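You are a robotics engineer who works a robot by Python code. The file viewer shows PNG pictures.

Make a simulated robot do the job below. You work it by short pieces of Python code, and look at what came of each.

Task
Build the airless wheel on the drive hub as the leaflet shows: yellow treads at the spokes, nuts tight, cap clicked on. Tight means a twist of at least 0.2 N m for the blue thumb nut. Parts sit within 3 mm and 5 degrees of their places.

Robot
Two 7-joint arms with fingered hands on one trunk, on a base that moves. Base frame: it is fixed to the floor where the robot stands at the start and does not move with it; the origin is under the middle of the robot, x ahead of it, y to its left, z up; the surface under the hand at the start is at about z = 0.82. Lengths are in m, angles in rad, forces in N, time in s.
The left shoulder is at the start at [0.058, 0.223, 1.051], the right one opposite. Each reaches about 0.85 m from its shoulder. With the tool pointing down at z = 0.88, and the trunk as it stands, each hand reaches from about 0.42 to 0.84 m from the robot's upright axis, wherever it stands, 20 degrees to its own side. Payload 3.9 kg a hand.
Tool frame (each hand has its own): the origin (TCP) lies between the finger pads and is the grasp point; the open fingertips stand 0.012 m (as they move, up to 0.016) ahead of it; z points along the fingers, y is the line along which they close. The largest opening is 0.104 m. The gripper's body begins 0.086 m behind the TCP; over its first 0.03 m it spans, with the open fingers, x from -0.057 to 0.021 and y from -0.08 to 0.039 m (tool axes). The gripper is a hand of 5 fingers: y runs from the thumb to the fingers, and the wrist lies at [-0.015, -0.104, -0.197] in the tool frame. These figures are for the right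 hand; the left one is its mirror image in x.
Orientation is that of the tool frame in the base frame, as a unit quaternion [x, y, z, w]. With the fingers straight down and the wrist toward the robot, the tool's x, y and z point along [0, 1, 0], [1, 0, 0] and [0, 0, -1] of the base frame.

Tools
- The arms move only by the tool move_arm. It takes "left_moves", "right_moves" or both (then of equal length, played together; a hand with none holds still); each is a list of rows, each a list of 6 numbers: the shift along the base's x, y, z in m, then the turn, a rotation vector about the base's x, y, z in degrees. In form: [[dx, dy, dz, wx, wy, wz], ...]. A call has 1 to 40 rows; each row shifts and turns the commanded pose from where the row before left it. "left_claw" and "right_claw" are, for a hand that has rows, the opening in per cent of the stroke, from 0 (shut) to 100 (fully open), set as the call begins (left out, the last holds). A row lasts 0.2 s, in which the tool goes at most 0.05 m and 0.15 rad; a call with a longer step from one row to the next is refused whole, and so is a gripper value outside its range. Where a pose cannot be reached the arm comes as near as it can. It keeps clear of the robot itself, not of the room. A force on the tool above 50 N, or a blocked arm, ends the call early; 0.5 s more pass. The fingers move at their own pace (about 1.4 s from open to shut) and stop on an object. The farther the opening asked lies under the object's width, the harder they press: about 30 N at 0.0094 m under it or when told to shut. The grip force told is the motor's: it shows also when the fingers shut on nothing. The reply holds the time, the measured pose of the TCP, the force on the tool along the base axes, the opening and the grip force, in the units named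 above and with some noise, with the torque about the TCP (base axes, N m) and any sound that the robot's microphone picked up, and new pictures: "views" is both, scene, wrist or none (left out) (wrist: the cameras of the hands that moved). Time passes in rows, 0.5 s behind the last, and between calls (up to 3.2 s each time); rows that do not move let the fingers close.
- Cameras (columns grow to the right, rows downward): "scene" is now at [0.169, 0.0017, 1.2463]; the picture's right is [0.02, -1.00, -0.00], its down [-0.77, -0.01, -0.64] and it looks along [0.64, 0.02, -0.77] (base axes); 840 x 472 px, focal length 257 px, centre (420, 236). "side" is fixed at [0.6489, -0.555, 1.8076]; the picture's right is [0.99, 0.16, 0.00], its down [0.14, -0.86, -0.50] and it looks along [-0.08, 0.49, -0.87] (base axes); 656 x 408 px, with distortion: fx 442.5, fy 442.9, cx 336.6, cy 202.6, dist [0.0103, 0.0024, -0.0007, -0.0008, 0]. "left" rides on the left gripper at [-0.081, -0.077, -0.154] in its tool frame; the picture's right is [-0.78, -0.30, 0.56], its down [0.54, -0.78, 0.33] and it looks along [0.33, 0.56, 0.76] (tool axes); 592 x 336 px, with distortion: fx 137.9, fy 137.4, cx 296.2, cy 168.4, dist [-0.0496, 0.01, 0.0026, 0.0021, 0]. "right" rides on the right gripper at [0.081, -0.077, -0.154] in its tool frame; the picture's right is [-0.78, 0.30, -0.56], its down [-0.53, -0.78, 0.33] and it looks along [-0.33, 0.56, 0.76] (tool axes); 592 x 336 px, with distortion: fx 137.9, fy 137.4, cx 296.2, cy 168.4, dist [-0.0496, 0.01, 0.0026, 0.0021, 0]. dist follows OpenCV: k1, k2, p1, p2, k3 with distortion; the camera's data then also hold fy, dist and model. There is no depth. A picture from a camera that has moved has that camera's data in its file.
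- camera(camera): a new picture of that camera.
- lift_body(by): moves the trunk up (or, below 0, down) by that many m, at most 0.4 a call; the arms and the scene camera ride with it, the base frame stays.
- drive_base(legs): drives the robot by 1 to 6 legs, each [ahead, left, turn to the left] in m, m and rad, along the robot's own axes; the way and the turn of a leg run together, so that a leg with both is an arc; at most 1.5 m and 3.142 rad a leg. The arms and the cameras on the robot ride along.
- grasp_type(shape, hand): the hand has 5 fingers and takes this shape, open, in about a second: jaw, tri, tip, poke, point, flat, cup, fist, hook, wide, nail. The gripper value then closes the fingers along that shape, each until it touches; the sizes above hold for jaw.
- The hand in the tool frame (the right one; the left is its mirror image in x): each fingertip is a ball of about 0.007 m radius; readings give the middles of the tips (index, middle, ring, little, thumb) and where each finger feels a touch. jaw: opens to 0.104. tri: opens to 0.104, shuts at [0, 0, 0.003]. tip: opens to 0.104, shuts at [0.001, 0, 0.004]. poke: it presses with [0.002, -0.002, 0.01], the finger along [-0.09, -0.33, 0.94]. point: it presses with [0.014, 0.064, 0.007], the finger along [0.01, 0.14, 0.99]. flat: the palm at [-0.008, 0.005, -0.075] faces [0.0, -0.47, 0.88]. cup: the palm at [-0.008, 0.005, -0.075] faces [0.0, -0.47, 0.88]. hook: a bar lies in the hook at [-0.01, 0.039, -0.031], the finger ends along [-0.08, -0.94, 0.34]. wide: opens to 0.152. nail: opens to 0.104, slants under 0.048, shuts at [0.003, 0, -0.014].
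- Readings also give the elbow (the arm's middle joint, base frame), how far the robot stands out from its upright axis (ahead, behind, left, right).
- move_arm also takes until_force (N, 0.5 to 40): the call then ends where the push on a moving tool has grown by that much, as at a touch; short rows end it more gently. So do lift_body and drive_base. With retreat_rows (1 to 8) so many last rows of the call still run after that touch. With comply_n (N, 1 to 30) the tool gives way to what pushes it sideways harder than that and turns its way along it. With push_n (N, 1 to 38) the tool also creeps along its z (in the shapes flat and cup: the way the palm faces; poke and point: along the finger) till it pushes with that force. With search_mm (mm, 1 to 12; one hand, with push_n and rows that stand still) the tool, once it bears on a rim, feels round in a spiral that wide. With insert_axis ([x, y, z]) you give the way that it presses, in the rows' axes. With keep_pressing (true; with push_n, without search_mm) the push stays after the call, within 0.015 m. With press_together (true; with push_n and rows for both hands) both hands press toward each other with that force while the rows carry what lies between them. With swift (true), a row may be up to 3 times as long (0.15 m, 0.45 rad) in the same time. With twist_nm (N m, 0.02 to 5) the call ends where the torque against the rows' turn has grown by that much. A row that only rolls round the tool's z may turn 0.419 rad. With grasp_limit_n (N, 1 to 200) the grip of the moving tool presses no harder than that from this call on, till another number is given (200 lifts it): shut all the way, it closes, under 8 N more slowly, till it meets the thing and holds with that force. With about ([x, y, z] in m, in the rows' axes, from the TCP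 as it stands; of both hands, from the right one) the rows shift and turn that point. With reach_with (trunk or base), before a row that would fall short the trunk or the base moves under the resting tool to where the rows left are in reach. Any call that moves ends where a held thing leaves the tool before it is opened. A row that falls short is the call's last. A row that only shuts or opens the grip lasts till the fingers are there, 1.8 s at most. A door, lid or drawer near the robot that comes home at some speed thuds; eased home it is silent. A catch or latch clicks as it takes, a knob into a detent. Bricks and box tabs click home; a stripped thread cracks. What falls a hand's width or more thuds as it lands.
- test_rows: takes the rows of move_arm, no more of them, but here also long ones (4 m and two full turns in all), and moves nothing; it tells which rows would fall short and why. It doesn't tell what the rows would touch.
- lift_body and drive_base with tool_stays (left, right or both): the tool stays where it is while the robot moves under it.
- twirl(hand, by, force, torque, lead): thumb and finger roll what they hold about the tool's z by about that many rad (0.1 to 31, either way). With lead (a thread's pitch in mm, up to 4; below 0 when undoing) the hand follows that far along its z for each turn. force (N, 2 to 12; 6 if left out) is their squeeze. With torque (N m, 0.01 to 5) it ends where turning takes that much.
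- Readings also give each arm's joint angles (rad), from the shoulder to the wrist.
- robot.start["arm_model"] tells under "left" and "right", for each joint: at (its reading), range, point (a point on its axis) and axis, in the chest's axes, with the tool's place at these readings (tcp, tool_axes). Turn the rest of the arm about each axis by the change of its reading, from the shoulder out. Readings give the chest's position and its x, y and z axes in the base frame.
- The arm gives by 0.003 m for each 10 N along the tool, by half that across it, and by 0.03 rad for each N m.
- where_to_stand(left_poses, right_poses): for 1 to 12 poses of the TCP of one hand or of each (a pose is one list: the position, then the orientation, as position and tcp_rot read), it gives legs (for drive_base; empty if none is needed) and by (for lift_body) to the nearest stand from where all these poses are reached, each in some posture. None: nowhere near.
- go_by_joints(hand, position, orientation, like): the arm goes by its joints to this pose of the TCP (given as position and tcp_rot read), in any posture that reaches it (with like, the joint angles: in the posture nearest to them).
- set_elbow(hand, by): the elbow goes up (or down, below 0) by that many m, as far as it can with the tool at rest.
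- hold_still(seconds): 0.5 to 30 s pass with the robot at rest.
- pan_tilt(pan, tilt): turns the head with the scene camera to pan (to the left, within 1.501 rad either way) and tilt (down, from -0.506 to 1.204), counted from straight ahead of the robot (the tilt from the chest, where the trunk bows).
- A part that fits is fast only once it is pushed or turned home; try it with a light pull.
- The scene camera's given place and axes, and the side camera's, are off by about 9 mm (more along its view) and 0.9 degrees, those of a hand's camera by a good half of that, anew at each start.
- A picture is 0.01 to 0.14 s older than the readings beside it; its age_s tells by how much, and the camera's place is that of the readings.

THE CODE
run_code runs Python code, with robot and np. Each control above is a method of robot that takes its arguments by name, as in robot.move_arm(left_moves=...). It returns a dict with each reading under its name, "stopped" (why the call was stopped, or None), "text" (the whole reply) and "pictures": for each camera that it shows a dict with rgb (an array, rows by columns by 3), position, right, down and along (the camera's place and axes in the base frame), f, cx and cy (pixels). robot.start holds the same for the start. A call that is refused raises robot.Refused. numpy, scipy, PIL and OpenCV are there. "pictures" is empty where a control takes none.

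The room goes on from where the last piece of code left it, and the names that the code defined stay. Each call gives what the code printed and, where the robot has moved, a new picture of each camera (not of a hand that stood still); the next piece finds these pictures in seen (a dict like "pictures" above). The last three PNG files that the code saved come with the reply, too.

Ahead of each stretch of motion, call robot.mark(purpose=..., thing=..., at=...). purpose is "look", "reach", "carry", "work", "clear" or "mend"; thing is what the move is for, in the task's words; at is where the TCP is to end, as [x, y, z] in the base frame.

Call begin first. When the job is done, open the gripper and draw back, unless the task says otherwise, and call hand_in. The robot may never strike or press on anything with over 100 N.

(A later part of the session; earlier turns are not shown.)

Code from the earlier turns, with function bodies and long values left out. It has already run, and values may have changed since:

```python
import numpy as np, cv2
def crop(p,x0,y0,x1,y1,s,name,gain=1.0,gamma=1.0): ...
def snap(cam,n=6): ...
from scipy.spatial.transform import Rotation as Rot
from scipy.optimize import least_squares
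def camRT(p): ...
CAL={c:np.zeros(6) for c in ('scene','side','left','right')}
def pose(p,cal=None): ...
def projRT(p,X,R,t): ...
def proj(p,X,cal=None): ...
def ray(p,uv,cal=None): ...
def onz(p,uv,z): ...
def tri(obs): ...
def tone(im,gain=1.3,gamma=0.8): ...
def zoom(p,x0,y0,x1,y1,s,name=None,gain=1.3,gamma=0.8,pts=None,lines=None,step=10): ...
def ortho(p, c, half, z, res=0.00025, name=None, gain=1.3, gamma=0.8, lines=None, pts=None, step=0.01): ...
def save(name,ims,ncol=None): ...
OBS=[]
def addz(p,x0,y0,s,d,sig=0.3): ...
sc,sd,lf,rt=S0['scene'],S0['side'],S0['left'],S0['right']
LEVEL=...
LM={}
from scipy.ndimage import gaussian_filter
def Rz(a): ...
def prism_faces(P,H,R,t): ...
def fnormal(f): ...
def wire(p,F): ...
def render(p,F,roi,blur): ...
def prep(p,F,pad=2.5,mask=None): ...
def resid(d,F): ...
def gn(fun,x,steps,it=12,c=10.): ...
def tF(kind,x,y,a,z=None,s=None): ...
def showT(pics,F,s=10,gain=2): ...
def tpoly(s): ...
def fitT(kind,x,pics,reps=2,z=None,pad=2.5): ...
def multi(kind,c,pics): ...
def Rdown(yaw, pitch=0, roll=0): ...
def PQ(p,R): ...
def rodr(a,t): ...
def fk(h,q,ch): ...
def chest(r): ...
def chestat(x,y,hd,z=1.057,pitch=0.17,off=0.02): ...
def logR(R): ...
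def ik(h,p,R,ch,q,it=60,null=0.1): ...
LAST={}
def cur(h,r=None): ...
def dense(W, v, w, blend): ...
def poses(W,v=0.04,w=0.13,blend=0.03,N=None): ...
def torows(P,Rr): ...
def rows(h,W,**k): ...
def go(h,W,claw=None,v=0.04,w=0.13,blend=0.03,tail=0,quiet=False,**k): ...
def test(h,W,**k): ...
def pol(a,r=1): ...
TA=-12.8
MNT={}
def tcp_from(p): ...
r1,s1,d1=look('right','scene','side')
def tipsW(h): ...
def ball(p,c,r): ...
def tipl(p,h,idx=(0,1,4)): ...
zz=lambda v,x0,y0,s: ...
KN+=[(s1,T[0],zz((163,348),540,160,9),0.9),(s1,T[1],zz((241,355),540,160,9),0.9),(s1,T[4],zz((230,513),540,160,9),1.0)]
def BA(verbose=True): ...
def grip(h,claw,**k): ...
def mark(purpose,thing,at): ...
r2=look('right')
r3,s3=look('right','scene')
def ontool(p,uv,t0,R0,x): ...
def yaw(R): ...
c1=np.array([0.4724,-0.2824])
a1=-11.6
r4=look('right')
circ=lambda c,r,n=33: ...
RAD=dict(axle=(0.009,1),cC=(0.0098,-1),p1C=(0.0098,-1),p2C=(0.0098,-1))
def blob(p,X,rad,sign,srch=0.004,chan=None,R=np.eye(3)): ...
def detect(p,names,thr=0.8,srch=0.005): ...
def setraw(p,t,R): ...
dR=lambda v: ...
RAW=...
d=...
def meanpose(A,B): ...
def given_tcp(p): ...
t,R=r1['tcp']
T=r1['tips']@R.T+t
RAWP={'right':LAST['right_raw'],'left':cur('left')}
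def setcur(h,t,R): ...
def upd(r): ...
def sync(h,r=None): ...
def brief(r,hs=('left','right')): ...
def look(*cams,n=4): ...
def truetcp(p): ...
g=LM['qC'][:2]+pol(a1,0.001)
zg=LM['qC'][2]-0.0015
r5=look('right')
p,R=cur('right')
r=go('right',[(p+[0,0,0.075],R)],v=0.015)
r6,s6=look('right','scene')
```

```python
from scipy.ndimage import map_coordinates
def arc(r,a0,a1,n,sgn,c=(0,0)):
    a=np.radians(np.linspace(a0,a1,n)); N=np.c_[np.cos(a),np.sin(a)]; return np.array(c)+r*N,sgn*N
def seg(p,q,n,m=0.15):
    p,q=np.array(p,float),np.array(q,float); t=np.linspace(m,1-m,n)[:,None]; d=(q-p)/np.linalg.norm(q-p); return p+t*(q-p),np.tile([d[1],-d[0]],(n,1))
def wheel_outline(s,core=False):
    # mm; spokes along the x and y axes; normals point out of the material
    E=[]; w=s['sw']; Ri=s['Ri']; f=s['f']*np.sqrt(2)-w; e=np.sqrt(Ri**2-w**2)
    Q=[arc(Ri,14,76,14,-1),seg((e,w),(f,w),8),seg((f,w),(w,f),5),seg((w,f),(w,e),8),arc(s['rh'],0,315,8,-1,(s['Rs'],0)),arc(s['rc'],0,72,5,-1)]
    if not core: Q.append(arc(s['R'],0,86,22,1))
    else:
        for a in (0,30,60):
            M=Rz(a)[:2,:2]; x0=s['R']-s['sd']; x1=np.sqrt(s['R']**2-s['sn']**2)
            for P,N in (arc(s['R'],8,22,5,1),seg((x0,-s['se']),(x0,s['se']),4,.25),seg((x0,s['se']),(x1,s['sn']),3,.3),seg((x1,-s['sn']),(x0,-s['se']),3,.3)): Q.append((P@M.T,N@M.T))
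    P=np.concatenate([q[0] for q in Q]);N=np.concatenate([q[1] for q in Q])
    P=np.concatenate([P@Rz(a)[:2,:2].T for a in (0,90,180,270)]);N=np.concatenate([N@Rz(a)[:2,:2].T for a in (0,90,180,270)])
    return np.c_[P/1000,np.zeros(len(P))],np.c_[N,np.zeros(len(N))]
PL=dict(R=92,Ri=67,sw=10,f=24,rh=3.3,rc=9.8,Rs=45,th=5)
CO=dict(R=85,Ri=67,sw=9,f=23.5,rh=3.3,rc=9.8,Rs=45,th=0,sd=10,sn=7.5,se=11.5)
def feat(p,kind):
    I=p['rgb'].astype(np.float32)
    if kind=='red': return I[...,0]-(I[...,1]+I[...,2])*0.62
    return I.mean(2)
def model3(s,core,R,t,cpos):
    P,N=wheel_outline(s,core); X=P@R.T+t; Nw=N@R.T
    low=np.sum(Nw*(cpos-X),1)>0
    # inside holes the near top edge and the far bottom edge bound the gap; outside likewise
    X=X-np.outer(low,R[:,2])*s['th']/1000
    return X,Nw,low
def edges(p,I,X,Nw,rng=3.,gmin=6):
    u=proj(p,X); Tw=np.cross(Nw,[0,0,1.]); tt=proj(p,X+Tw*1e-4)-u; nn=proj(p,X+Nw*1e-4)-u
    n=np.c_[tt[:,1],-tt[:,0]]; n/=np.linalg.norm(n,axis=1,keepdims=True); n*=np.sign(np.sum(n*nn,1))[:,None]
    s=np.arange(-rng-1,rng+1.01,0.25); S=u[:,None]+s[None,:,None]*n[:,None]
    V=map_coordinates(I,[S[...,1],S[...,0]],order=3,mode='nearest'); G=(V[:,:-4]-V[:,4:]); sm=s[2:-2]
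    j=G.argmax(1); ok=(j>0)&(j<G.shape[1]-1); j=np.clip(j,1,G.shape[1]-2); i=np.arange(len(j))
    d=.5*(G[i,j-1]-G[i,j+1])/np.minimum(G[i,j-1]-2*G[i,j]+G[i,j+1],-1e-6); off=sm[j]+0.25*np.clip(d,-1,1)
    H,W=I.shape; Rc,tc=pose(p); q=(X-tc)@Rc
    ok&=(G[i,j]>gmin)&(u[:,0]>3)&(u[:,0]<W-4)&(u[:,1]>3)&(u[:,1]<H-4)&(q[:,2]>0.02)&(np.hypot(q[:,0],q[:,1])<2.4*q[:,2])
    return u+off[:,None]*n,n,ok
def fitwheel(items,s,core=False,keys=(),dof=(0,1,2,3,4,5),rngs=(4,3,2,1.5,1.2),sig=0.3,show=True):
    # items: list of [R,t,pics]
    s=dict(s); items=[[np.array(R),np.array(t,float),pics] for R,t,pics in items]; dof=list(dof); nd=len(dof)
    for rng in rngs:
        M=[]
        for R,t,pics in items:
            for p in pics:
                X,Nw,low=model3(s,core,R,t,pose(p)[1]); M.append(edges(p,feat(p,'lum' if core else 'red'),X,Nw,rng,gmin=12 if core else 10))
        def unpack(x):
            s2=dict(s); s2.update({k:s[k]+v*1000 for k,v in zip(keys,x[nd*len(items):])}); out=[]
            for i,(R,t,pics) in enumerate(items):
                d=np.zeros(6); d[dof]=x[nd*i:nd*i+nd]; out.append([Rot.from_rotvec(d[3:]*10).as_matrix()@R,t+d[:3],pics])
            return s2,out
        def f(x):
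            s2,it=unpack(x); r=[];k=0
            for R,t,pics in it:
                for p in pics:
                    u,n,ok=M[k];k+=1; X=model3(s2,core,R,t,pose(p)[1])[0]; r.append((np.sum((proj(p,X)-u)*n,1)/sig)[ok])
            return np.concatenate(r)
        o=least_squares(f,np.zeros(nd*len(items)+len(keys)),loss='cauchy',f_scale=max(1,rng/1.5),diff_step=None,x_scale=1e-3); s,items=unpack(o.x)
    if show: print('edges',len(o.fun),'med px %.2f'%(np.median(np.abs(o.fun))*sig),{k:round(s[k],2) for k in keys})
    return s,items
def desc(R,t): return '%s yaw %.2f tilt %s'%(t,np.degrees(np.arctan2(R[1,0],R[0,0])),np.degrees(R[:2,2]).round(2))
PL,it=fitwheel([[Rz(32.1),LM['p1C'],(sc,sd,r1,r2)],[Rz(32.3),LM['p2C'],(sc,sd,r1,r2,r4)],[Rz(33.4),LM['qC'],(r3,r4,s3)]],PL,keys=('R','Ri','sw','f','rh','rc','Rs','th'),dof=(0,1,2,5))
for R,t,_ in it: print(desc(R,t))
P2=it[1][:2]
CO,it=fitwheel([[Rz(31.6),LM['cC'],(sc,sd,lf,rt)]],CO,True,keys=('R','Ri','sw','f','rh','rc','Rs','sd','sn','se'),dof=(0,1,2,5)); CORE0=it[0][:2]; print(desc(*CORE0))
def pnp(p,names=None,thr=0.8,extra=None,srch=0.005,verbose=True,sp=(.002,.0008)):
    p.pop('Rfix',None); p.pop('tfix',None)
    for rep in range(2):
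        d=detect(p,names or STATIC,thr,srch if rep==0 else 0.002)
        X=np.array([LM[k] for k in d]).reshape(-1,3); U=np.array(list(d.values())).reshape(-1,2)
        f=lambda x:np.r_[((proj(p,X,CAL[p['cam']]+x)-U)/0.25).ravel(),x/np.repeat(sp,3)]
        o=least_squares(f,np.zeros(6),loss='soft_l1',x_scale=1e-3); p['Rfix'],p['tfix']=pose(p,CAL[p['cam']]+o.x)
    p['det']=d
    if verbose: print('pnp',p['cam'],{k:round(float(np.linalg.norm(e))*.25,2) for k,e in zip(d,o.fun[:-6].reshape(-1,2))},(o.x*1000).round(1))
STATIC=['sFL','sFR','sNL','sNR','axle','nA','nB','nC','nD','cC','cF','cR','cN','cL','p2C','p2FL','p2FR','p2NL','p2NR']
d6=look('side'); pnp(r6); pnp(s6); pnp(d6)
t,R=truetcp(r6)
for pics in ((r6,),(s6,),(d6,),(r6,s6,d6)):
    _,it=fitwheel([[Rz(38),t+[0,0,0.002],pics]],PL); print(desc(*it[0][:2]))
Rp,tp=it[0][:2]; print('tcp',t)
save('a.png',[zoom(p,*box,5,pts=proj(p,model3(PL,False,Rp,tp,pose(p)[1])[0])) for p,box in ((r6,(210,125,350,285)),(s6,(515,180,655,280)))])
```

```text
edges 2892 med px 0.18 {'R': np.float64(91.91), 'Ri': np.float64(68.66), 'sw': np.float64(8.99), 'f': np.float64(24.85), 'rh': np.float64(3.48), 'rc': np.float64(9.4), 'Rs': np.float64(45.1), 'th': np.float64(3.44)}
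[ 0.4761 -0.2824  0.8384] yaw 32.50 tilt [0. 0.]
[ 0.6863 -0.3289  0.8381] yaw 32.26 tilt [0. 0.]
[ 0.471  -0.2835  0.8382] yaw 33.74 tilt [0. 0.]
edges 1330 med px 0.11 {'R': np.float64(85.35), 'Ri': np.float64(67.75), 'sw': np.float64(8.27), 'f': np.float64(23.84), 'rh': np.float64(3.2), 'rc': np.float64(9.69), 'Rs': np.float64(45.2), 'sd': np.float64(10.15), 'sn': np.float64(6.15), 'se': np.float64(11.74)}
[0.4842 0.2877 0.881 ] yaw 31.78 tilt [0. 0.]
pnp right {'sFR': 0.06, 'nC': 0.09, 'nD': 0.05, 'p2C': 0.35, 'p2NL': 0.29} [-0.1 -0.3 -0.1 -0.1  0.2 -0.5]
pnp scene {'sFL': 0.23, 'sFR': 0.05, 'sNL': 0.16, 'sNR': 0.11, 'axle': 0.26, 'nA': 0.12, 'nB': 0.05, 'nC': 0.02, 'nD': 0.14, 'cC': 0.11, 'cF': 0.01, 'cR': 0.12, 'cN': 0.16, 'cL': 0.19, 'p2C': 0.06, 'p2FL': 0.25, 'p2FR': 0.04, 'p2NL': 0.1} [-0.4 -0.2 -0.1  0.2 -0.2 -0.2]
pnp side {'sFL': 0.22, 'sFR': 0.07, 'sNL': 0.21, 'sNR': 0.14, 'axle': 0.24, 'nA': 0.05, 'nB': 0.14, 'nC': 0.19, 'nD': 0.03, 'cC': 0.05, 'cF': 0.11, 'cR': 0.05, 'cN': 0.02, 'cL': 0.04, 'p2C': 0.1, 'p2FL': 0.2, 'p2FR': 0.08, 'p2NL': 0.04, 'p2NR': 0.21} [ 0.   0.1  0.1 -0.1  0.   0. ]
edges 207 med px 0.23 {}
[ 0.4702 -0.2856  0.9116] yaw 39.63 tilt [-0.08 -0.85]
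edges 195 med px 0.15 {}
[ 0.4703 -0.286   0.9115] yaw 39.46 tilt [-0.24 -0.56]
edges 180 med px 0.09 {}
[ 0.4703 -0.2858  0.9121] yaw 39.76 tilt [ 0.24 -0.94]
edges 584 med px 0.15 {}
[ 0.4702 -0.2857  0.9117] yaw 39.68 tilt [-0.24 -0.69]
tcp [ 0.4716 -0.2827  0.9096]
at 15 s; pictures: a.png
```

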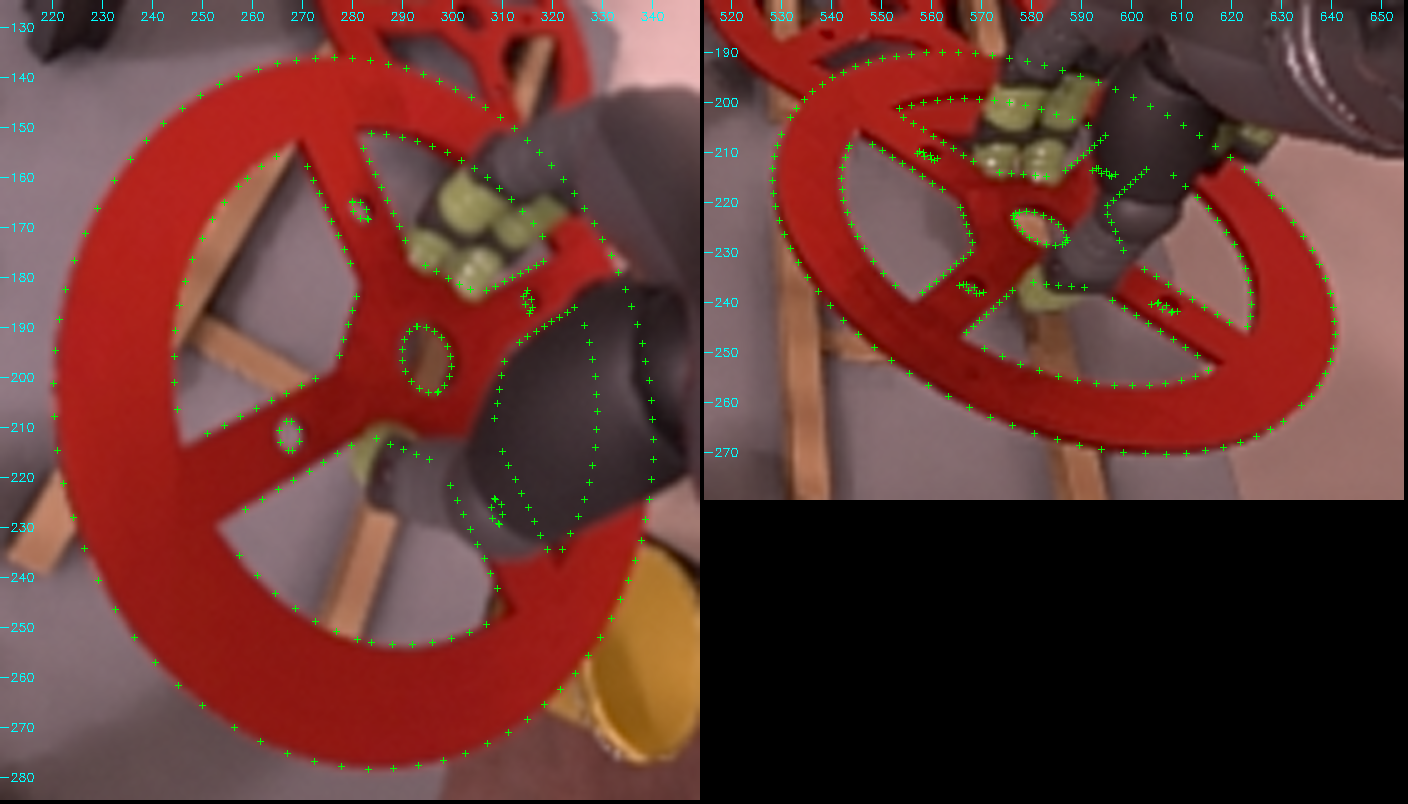

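```python
S4=np.array([LM[k] for k in ('sFL','sNL','sNR','sFR')]); B4=np.array([LM[k] for k in ('sbFL','sbNL','sbNR','sbFR')]); T4=np.array([LM[k] for k in ('tipFL','tipNL','tipNR','tipFR')])
for A in (S4,B4,T4):
    c_=A.mean(0); z_=(A-c_)[:,0]+1j*(A-c_)[:,1]; m_=np.mean(z_*np.exp(-1j*np.arange(4)*np.pi/2)); print(c_,np.degrees(np.angle(m_)),abs(m_))
print(LM['axle'])
HUB=np.array([0.4151,0.0237]); HA=32.1; ZF=0.8622; ZS=0.9476
def tcp_for(held,Rw,tw):
    # held=(R,t) of the part in the tool frame
    R=Rw@held[0].T; return np.array(tw)-R@held[1],R
t,R=truetcp(r6); setcur('right',t,R); held=(R.T@Rp,R.T@(tp-t))
A=tcp_for(held,Rz(HA),np.r_[HUB,0.982]); B=tcp_for(held,Rz(HA),np.r_[HUB,0.958])
W=[(np.r_[t[:2]+[-0.005,0.05],0.965],R),(A[0]+[0.01,-0.09,0],A[1]),A,B]
print(B[0],yaw(B[1])); test('right',W+[tcp_for(held,Rz(HA),np.r_[HUB,0.88])])
```

```text
[0.4159 0.0237 0.8314] 32.52528810794838 0.09089475177970889
[0.4148 0.0237 0.8622] 32.15262144306738 0.045182071933720994
[0.4148 0.024  0.9476] 31.79734860286576 0.045315488160780806
[0.4151 0.0236 0.9404]
[0.4169 0.0264 0.9559] -19.187015335508505
every row is in reach
right fingertips at the last pose, as now bent (base frame): [[0.445, 0.025, 0.875], [0.44, 0.009, 0.876], [0.404, 0.004, 0.945], [0.399, -0.007, 0.951], [0.389, 0.034, 0.876]]
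at 15 s; pictures: scene, side
```

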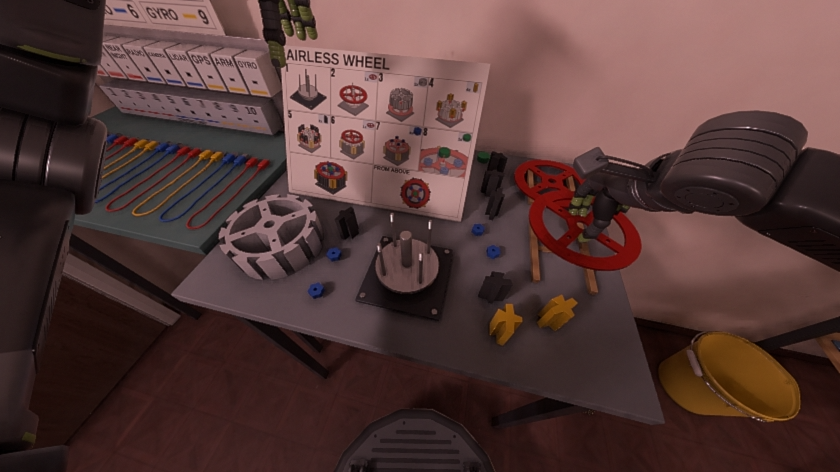

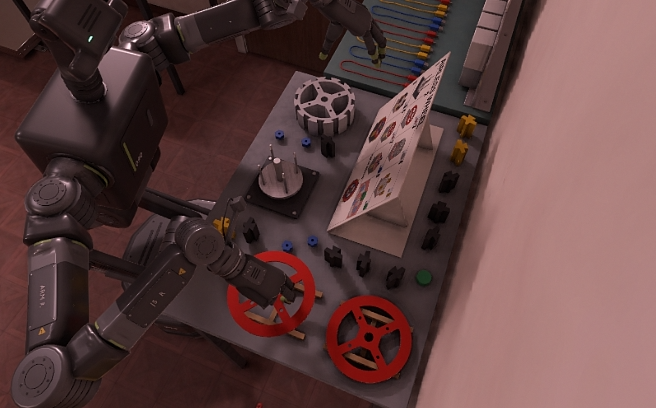

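```python
HUB=np.array([0.4150,0.0237]); HA=32.2
r=go('right',W,v=0.035,blend=0.02)
r7,s7,d7,l7=look('right','scene','side','left')
for p in (r7,s7,d7,l7): pnp(p)
t,R=truetcp(r7)
for pics in ((r7,),(s7,),(d7,),(l7,),(r7,s7,d7)):
    _,it=fitwheel([[R@held[0],t+R@held[1],pics]],PL); print(desc(*it[0][:2]))
Rp,tp=it[0][:2]; print('tcp',t)
def box(p,X,m=8):
    u=proj(p,X); return (*(u.min(0)-m),*(u.max(0)+m))
def showW(pics,s,core,R,t,size=650,gain=1.5,extra=None):
    out=[]
    for p in pics:
        X=model3(s,core,R,t,pose(p)[1])[0]; bx=box(p,X); k=max(2,int(size/max(bx[2]-bx[0],bx[3]-bx[1])))
        out.append(zoom(p,*bx,k,pts=proj(p,X[::2] if extra is None else np.r_[X[::2],extra]),gain=gain))
    return out
save('a.png',showW((r7,s7,d7,l7),PL,False,Rp,tp),2)
```

```text
t 18.7 stopped: None
  right [0.4158 0.0243 0.9579] (raw-) [-1.6 -0.5  0.5] yaw -18.9 z [-0.002 -0.016 -1.   ] F [0.1, 0.4, -2.5] M [0.0, -0.01, -0.01] w 0.0397 g 14.3 
    q [2.243, 0.145, -1.662, 1.965, 1.475, -1.717, 2.089] elb [0.3432, -0.2509, 1.208]
  * right_touch [[0.0105, 0.0219, 0.0039], [-0.0113, 0.0235, 0.0043], None, None, [-0.0006, -0.0239, 0.0033]]
    err mm [-1.1201 -2.141   2.0425] deg [0.   0.   0.31] rows 13
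pnp right {'sNL': 0.51, 'nA': 0.22, 'nB': 0.13, 'cF': 0.15, 'cR': 0.12, 'cN': 0.37} [-0.5 -0.8  0.5 -0.8 -0.8 -0.8]
pnp scene {'sNL': 0.13, 'sNR': 0.11, 'nA': 0.07, 'nB': 0.08, 'nC': 0.13, 'nD': 0.14, 'cC': 0.08, 'cF': 0.11, 'cR': 0.32, 'cN': 0.18, 'cL': 0.14, 'p2C': 0.14, 'p2FL': 0.3, 'p2FR': 0.21, 'p2NL': 0.13, 'p2NR': 0.09} [-0.1  0.1  0.1 -0.2  0.1 -0. ]
pnp side {'sFL': 0.16, 'sFR': 0.15, 'sNR': 0.2, 'nC': 0.21, 'nD': 0.05, 'cC': 0.02, 'cF': 0.06, 'cR': 0.07, 'cN': 0.06, 'cL': 0.06, 'p2C': 0.09, 'p2FL': 0.17, 'p2FR': 0.07, 'p2NL': 0.09, 'p2NR': 0.17} [ 0.1  0.1  0.3  0.  -0.   0. ]
pnp left {'nA': 0.09, 'nB': 0.15, 'nC': 0.28, 'nD': 0.21, 'cC': 0.09, 'cR': 0.21, 'cN': 0.16, 'cL': 0.13, 'p2C': 0.4, 'p2FL': 0.21, 'p2FR': 0.23, 'p2NL': 0.14, 'p2NR': 0.5} [-0.2 -0.1 -0.2  0.2  0.4  0.3]
edges 207 med px 0.23 {}
[0.4142 0.0236 0.9604] yaw 31.21 tilt [-1.   -0.97]
edges 203 med px 0.21 {}
[0.4137 0.0239 0.9605] yaw 31.53 tilt [-1.24 -1.03]
edges 197 med px 0.13 {}
[0.4146 0.0236 0.9609] yaw 31.41 tilt [-0.73 -0.97]
edges 156 med px 0.13 {}
[0.4144 0.0238 0.9603] yaw 31.30 tilt [ 0.12 -0.58]
edges 607 med px 0.22 {}
[0.4141 0.0238 0.9603] yaw 31.31 tilt [-1.21 -1.  ]
tcp [0.4161 0.0257 0.9582]
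at 19 s; pictures: scene, right, side, a.png
```

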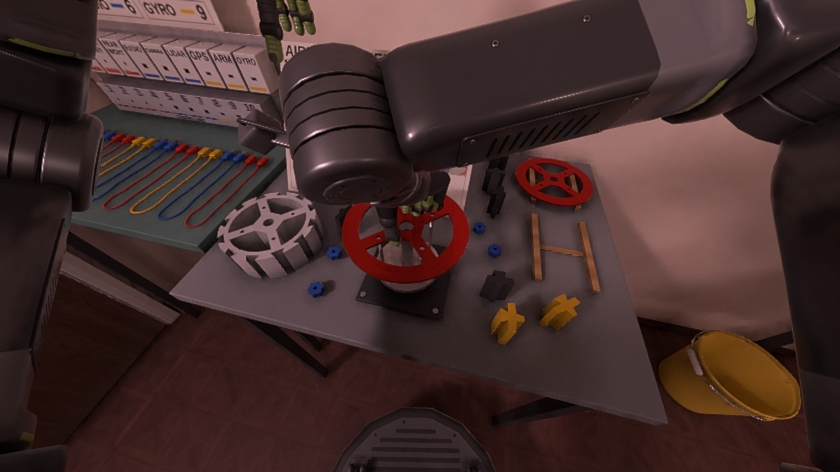

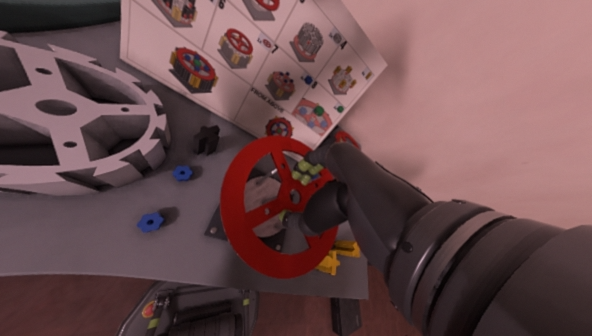

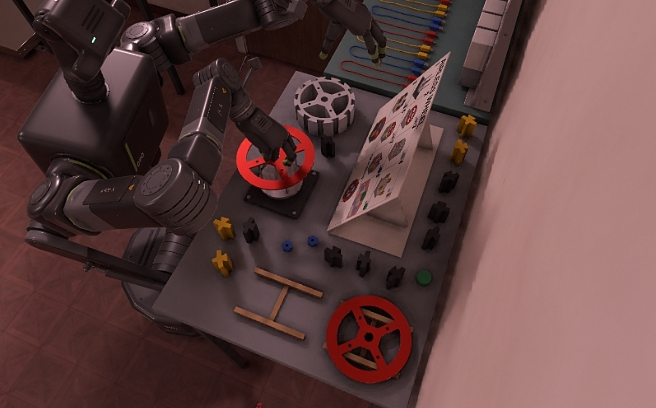

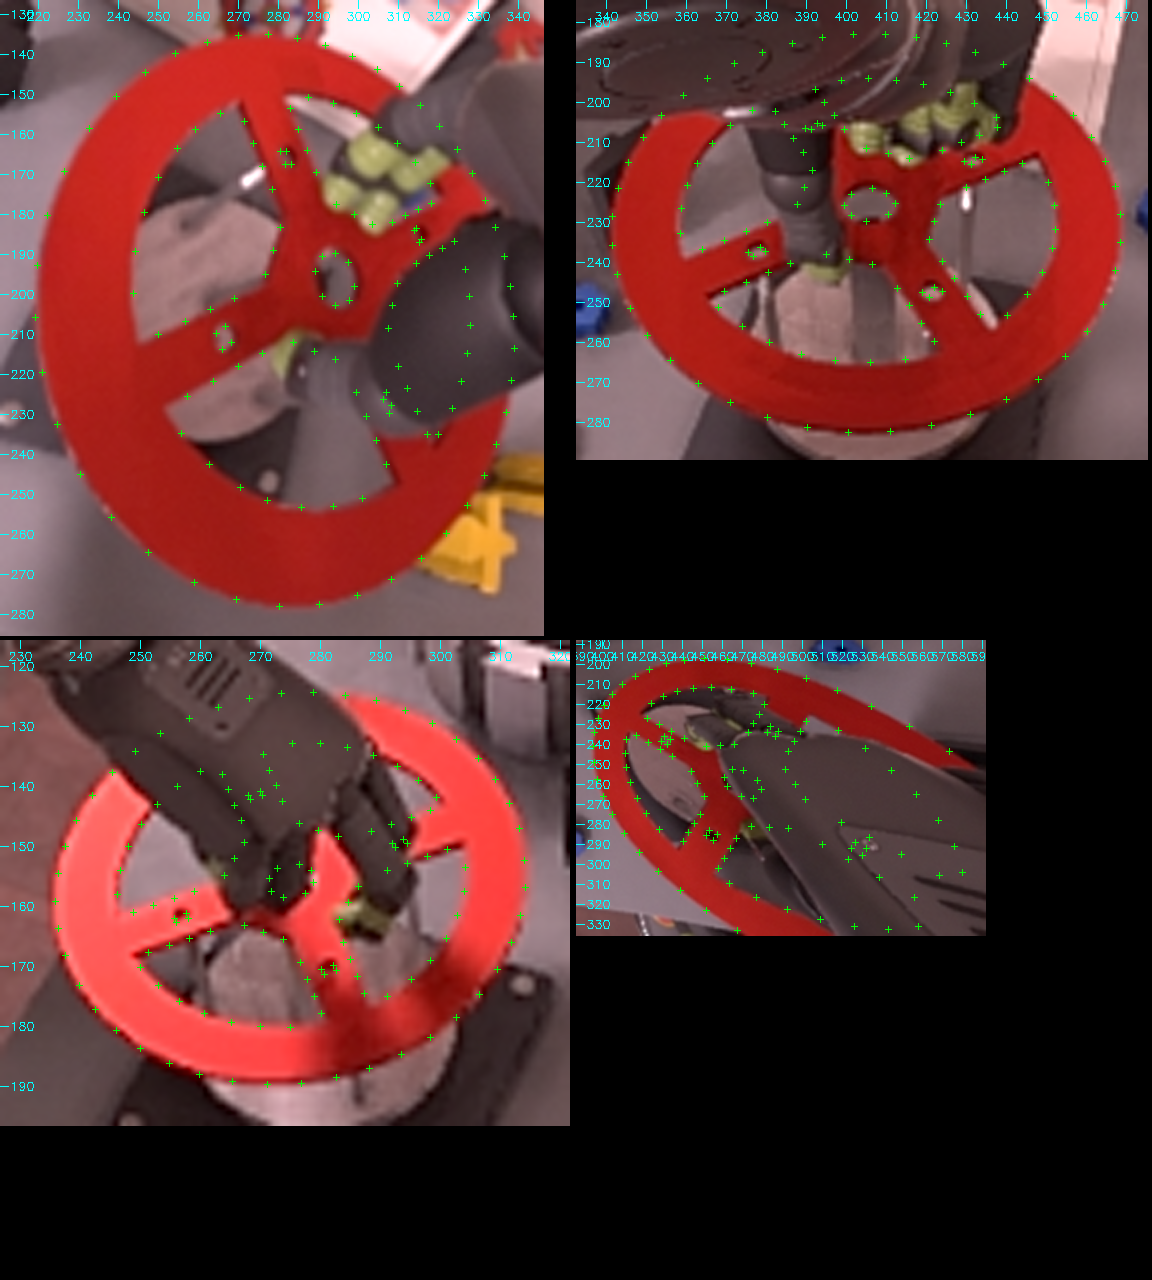

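```python
def place_to(h,Rp,tp,Rw,tw):
    # TCP pose that takes the held part from (Rp,tp) to (Rw,tw)
    t,R=cur(h); D=Rw@Rp.T; return np.array(tw)+D@(t-tp),D@R
def measW(h,s,core,Rg,tg,cams=None,show=True):
    P=look(*(cams or (h,'scene','side')))
    for p in P: pnp(p,verbose=False)
    for pics in [(p,) for p in P]+[P]:
        _,it=fitwheel([[Rg,tg,pics]],s,core,show=False); print('  ',pics[0]['cam'] if len(pics)==1 else 'all',desc(*it[0][:2]))
    if show: save('a.png',showW(P,s,core,*it[0][:2]),2)
    return it[0][0],it[0][1],P
mark('work','red plate',[0.416,0.026,0.91])
sync('right')
r=go('right',[place_to('right',Rp,tp,Rz(HA),np.r_[HUB,0.9545])],v=0.004,w=0.02,until_force=2.5)
Rp,tp,PP=measW('right',PL,False,Rz(HA),np.r_[HUB,0.9545])
```

```text
t 20.0 stopped: None
  right [0.4176 0.0252 0.9505] (raw-) [-0.4 -0.7  1.4] yaw -18.4 z [-0.027 -0.034 -0.999] F [-0.8, -0.7, -2.5] M [0.0, -0.03, 0.01] w 0.0397 g 14.2 
    q [2.229, 0.138, -1.67, 1.946, 1.478, -1.716, 2.061] elb [0.3469, -0.2467, 1.201]
  * right_touch [[0.0112, 0.0229, 0.0037], [-0.0108, 0.0243, 0.0034], None, None, [-0.0003, -0.0245, 0.0032]]
    err mm [ 1.0116  0.9656 -1.5262] deg [-0.02  0.21 -0.38] rows 4
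   right [0.4154 0.0238 0.9536] yaw 31.91 tilt [ 0.38 -0.08]
   scene [0.4149 0.0242 0.9537] yaw 32.06 tilt [0.38 0.19]
   side [0.4155 0.0243 0.9527] yaw 31.81 tilt [0.57 0.14]
   all [0.4153 0.0239 0.9534] yaw 31.86 tilt [0.24 0.09]
at 20 s; pictures: scene, right, side, a.png
```

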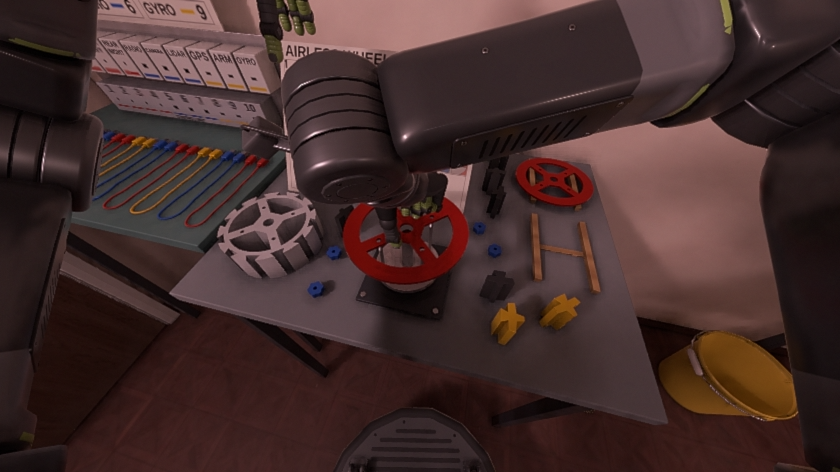

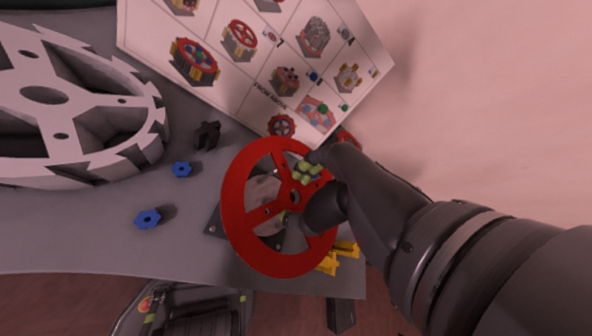

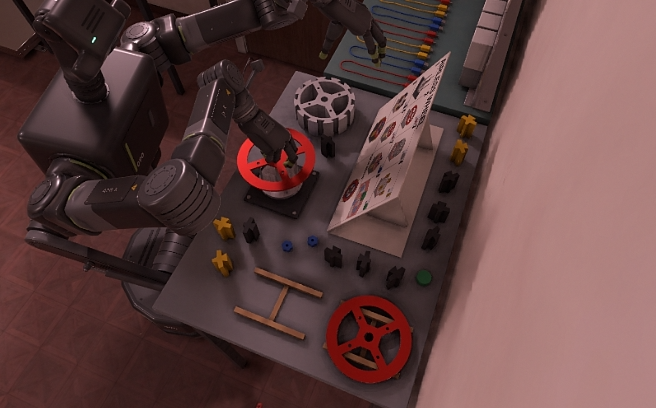

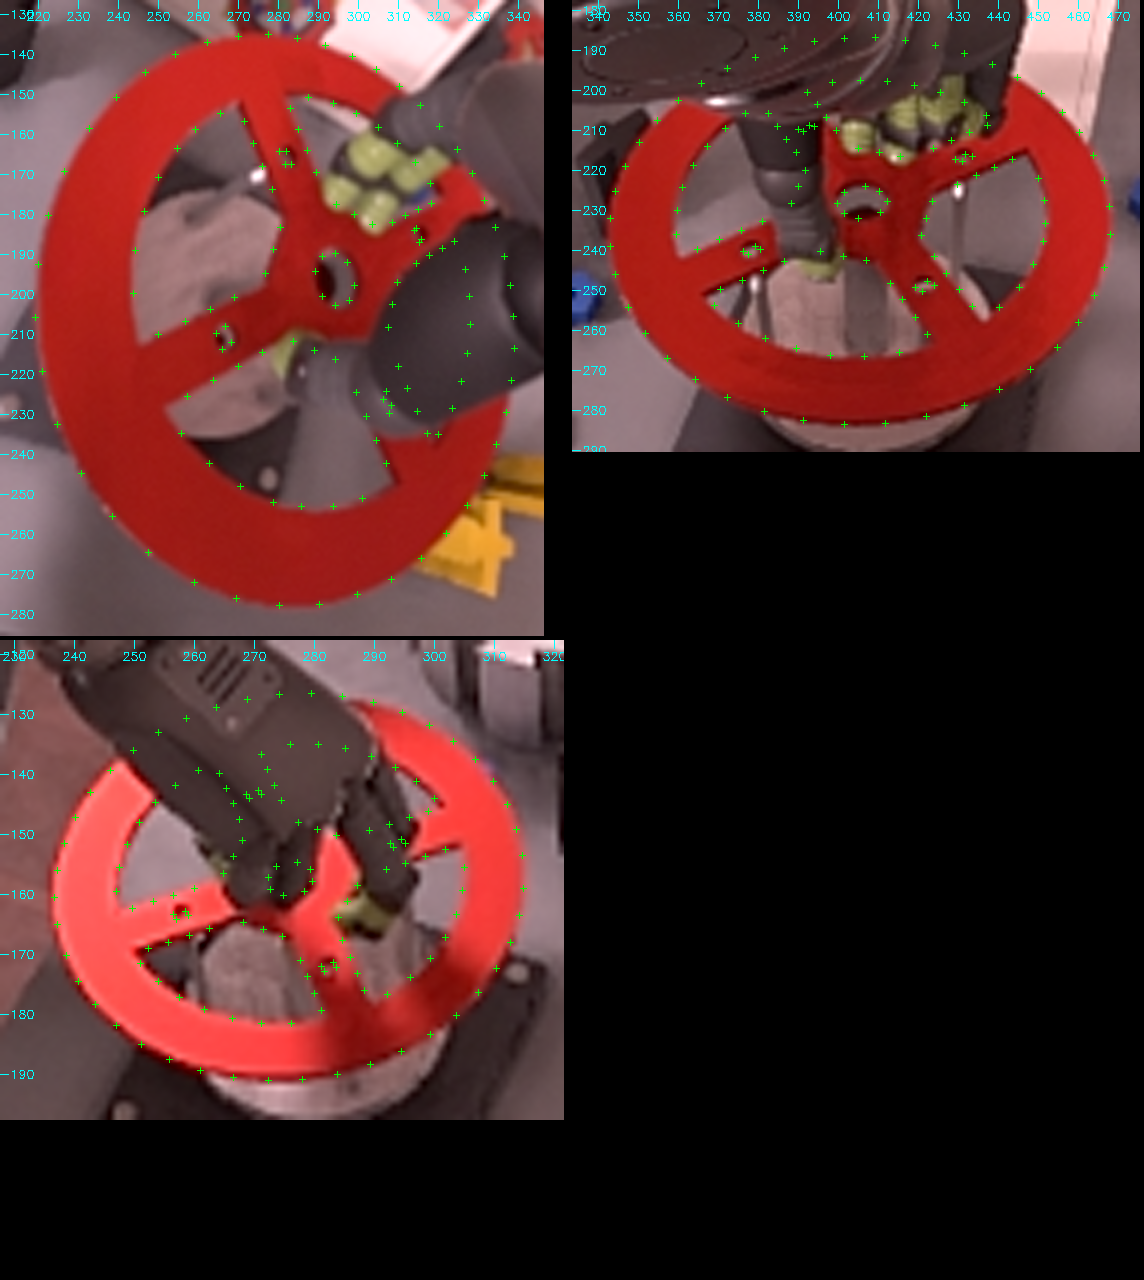

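```python
def mv(h,R,claw=None,**k):
    kw={h+'_moves':[list(map(float,a)) for a in R]}
    if claw is not None: kw[h+'_claw']=claw
    r=upd(robot.move_arm(**kw,**k)); brief(r,(h,)); return r
R_=[[-0.0001,-0.00005,-0.0015,0,0,0.1]]*2+[[0,0,-0.002,0,0,0]]*7+[[0,0,-0.003,0,0,0]]*16
r=mv('right',R_,until_force=3); print(r['right_fingertips'])
zz_=cur('right')[0][2]+0.003
Rp,tp,PP=measW('right',PL,False,Rz(HA),np.r_[HUB,zz_])
```

```text
t 25.5 stopped: None
  right [0.4181 0.0256 0.8857] (raw-) [-0.8 -0.1  1.2] yaw -17.9 z [-0.024 -0.034 -0.999] F [0.1, 0.0, -2.5] M [0.0, -0.03, 0.0] w 0.0397 g 14.3 
    q [2.136, 0.108, -1.782, 1.995, 1.356, -1.648, 2.159] elb [0.3619, -0.2371, 1.1716]
  * right_touch [[0.0117, 0.0233, 0.0045], [-0.0116, 0.0245, 0.0041], None, None, [-0.0007, -0.024, 0.0029]]
[[0.0093, 0.0269, 0.0041], [-0.0087, 0.0273, 0.0042], [-0.0247, -0.0037, -0.0652], [-0.0365, -0.0066, -0.0712], [0.0, -0.0291, 0.0029]]
   right [0.4157 0.0236 0.8869] yaw 33.11 tilt [ 0.06 -0.88]
   scene [0.4164 0.0235 0.886 ] yaw 32.97 tilt [-0.26 -0.53]
   side [0.4159 0.0241 0.8863] yaw 32.90 tilt [ 0.13 -0.69]
   all [0.4158 0.0236 0.8869] yaw 33.12 tilt [ 0.09 -0.7 ]
at 26 s; pictures: scene, right, side, a.png
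```

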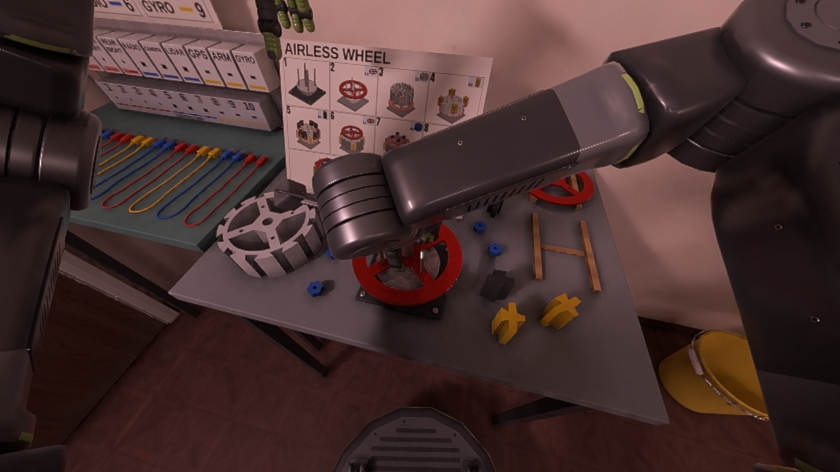

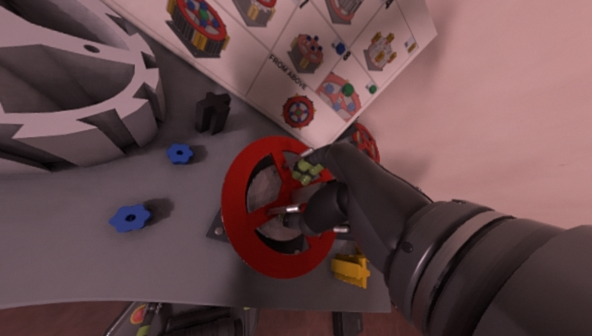

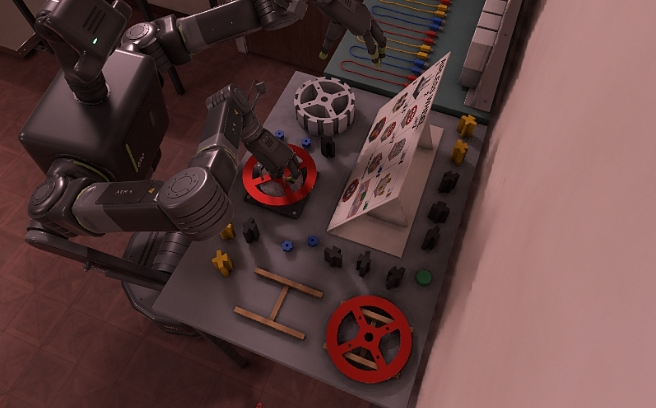

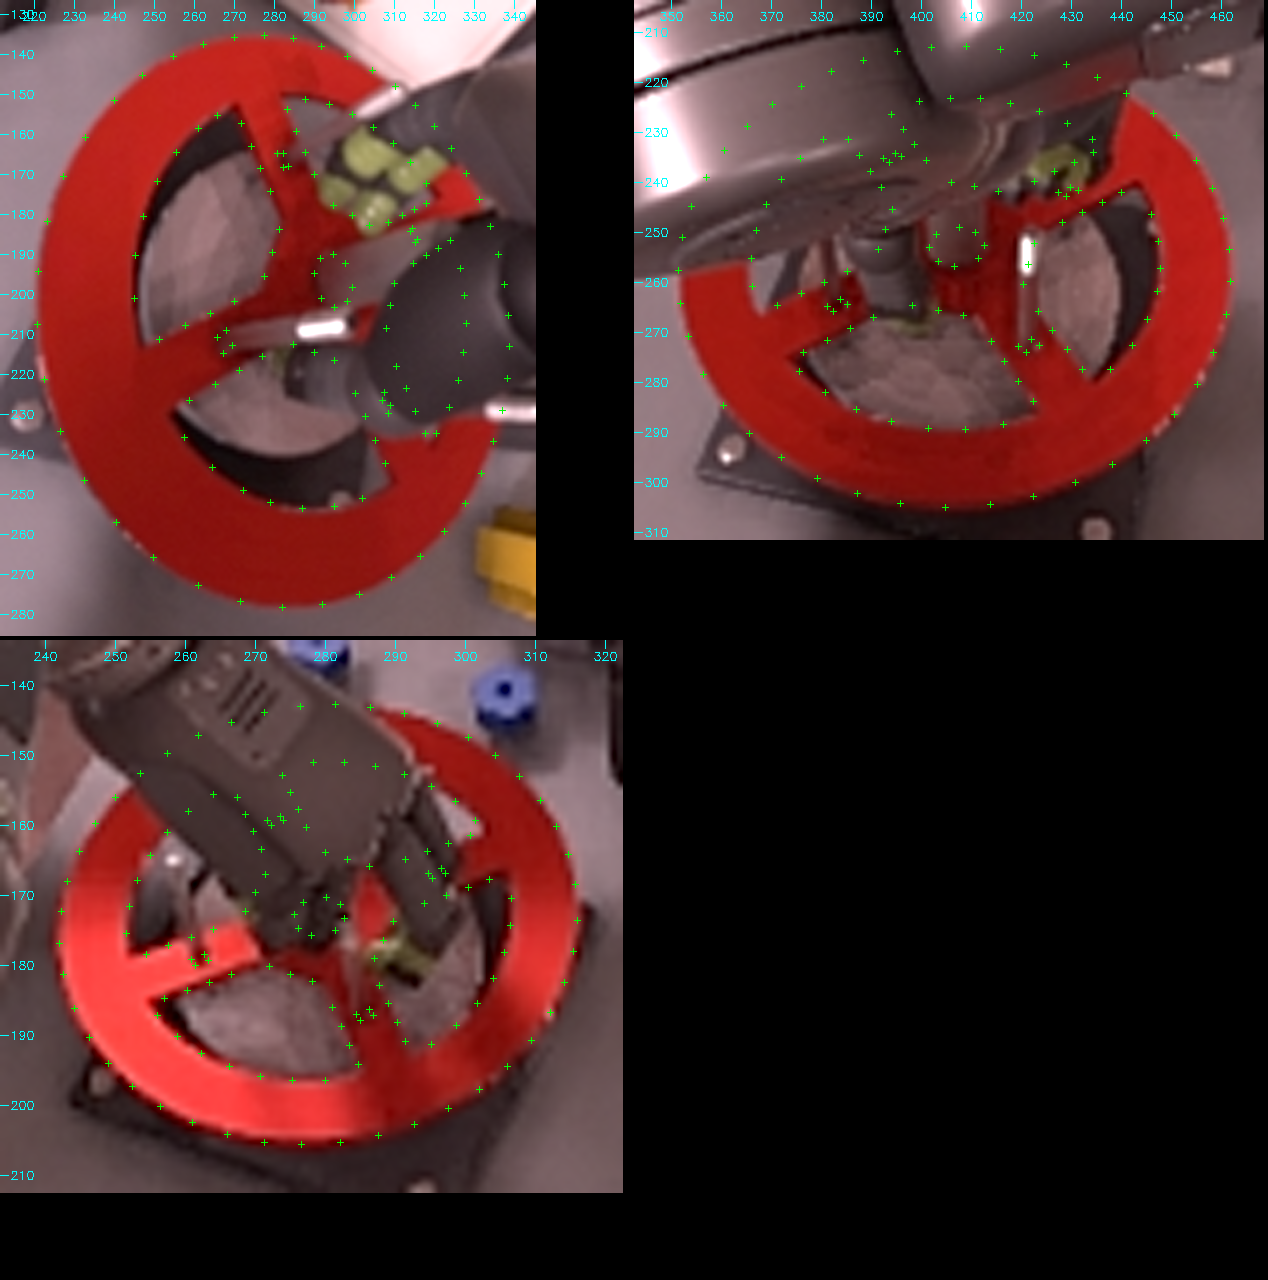

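```python
r=mv('right',[[0,0,-0.002,0,0,0]]*5,until_force=3)
mark('clear','red plate',[0.418,0.026,0.98])
r=grip('right',54)
p,R=cur('right')
r=go('right',[(np.r_[p[:2],0.975],R)],v=0.025)
Rp,tp,PP=measW('right',PL,False,Rz(HA),np.r_[HUB,0.866])
```

```text
t 27.3 stopped: stopped in row 5 (right hand): the force on the tool changed by as much as was asked; the commanded pose now lies on the row's line, as far along as the tool got
  right [0.4177 0.0263 0.877 ] (raw-) [-0.5 -1.   0.3] yaw -18.0 z [-0.022 -0.039 -0.999] F [0.1, -0.2, -1.7] M [0.0, -0.05, 0.0] w 0.0401 g 13.9 
    q [2.122, 0.098, -1.796, 1.998, 1.34, -1.649, 2.175] elb [0.3641, -0.2378, 1.1685]
  * right_touch [[0.0119, 0.0234, 0.0041], [-0.0122, 0.0236, 0.0038], [-0.0337, 0.0313, -0.0658], None, [-0.0005, -0.0232, 0.0026]]
t 28.8 stopped: None
  right [0.4163 0.0275 0.877 ] (raw-) [-1.   0.4  0.8] yaw -17.8 z [-0.014 -0.034 -0.999] F [-6.4, 3.4, -0.8] M [-0.02, -0.32, -0.07] w 0.0578 g 0.0 
    q [2.121, 0.098, -1.796, 2.004, 1.332, -1.646, 2.185] elb [0.365, -0.2345, 1.1659]
  * right_mean force [-3.32, 1.65, -0.51]
  * right_touch [None, None, [-0.0348, 0.0334, -0.0616], None, [0.0177, -0.0323, -0.0674]]
    tips [[0.0089, 0.0357, 0.0039], [-0.0088, 0.0358, 0.0043], [-0.0241, -0.0079, -0.0529], [-0.0374, -0.0082, -0.0633], [-0.0004, -0.0376, 0.0029]]
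t 30.5 stopped: None
  right [0.4186 0.0248 0.9764] (raw-) [-0.5 -0.8  1.1] yaw -18.1 z [-0.021 -0.031 -0.999] F [0.9, 0.2, -0.5] M [0.0, 0.0, 0.01] w 0.0557 g 0.0 
    q [2.262, 0.15, -1.63, 1.92, 1.513, -1.738, 2.012] elb [0.3414, -0.2534, 1.21]
    err mm [ 2.3205 -2.6754  1.4421] deg [ 0.17  0.41 -0.26] rows 6
   right [0.4159 0.0236 0.8662] yaw 32.67 tilt [-0.15 -0.49]
   scene [0.4167 0.0236 0.8653] yaw 32.64 tilt [-0.14  0.01]
   side [0.4159 0.0245 0.8645] yaw 32.62 tilt [-0.16  0.  ]
   all [0.4162 0.0236 0.866 ] yaw 32.66 tilt [ 0.02 -0.01]
at 30 s; pictures: scene, right, side, a.png
```

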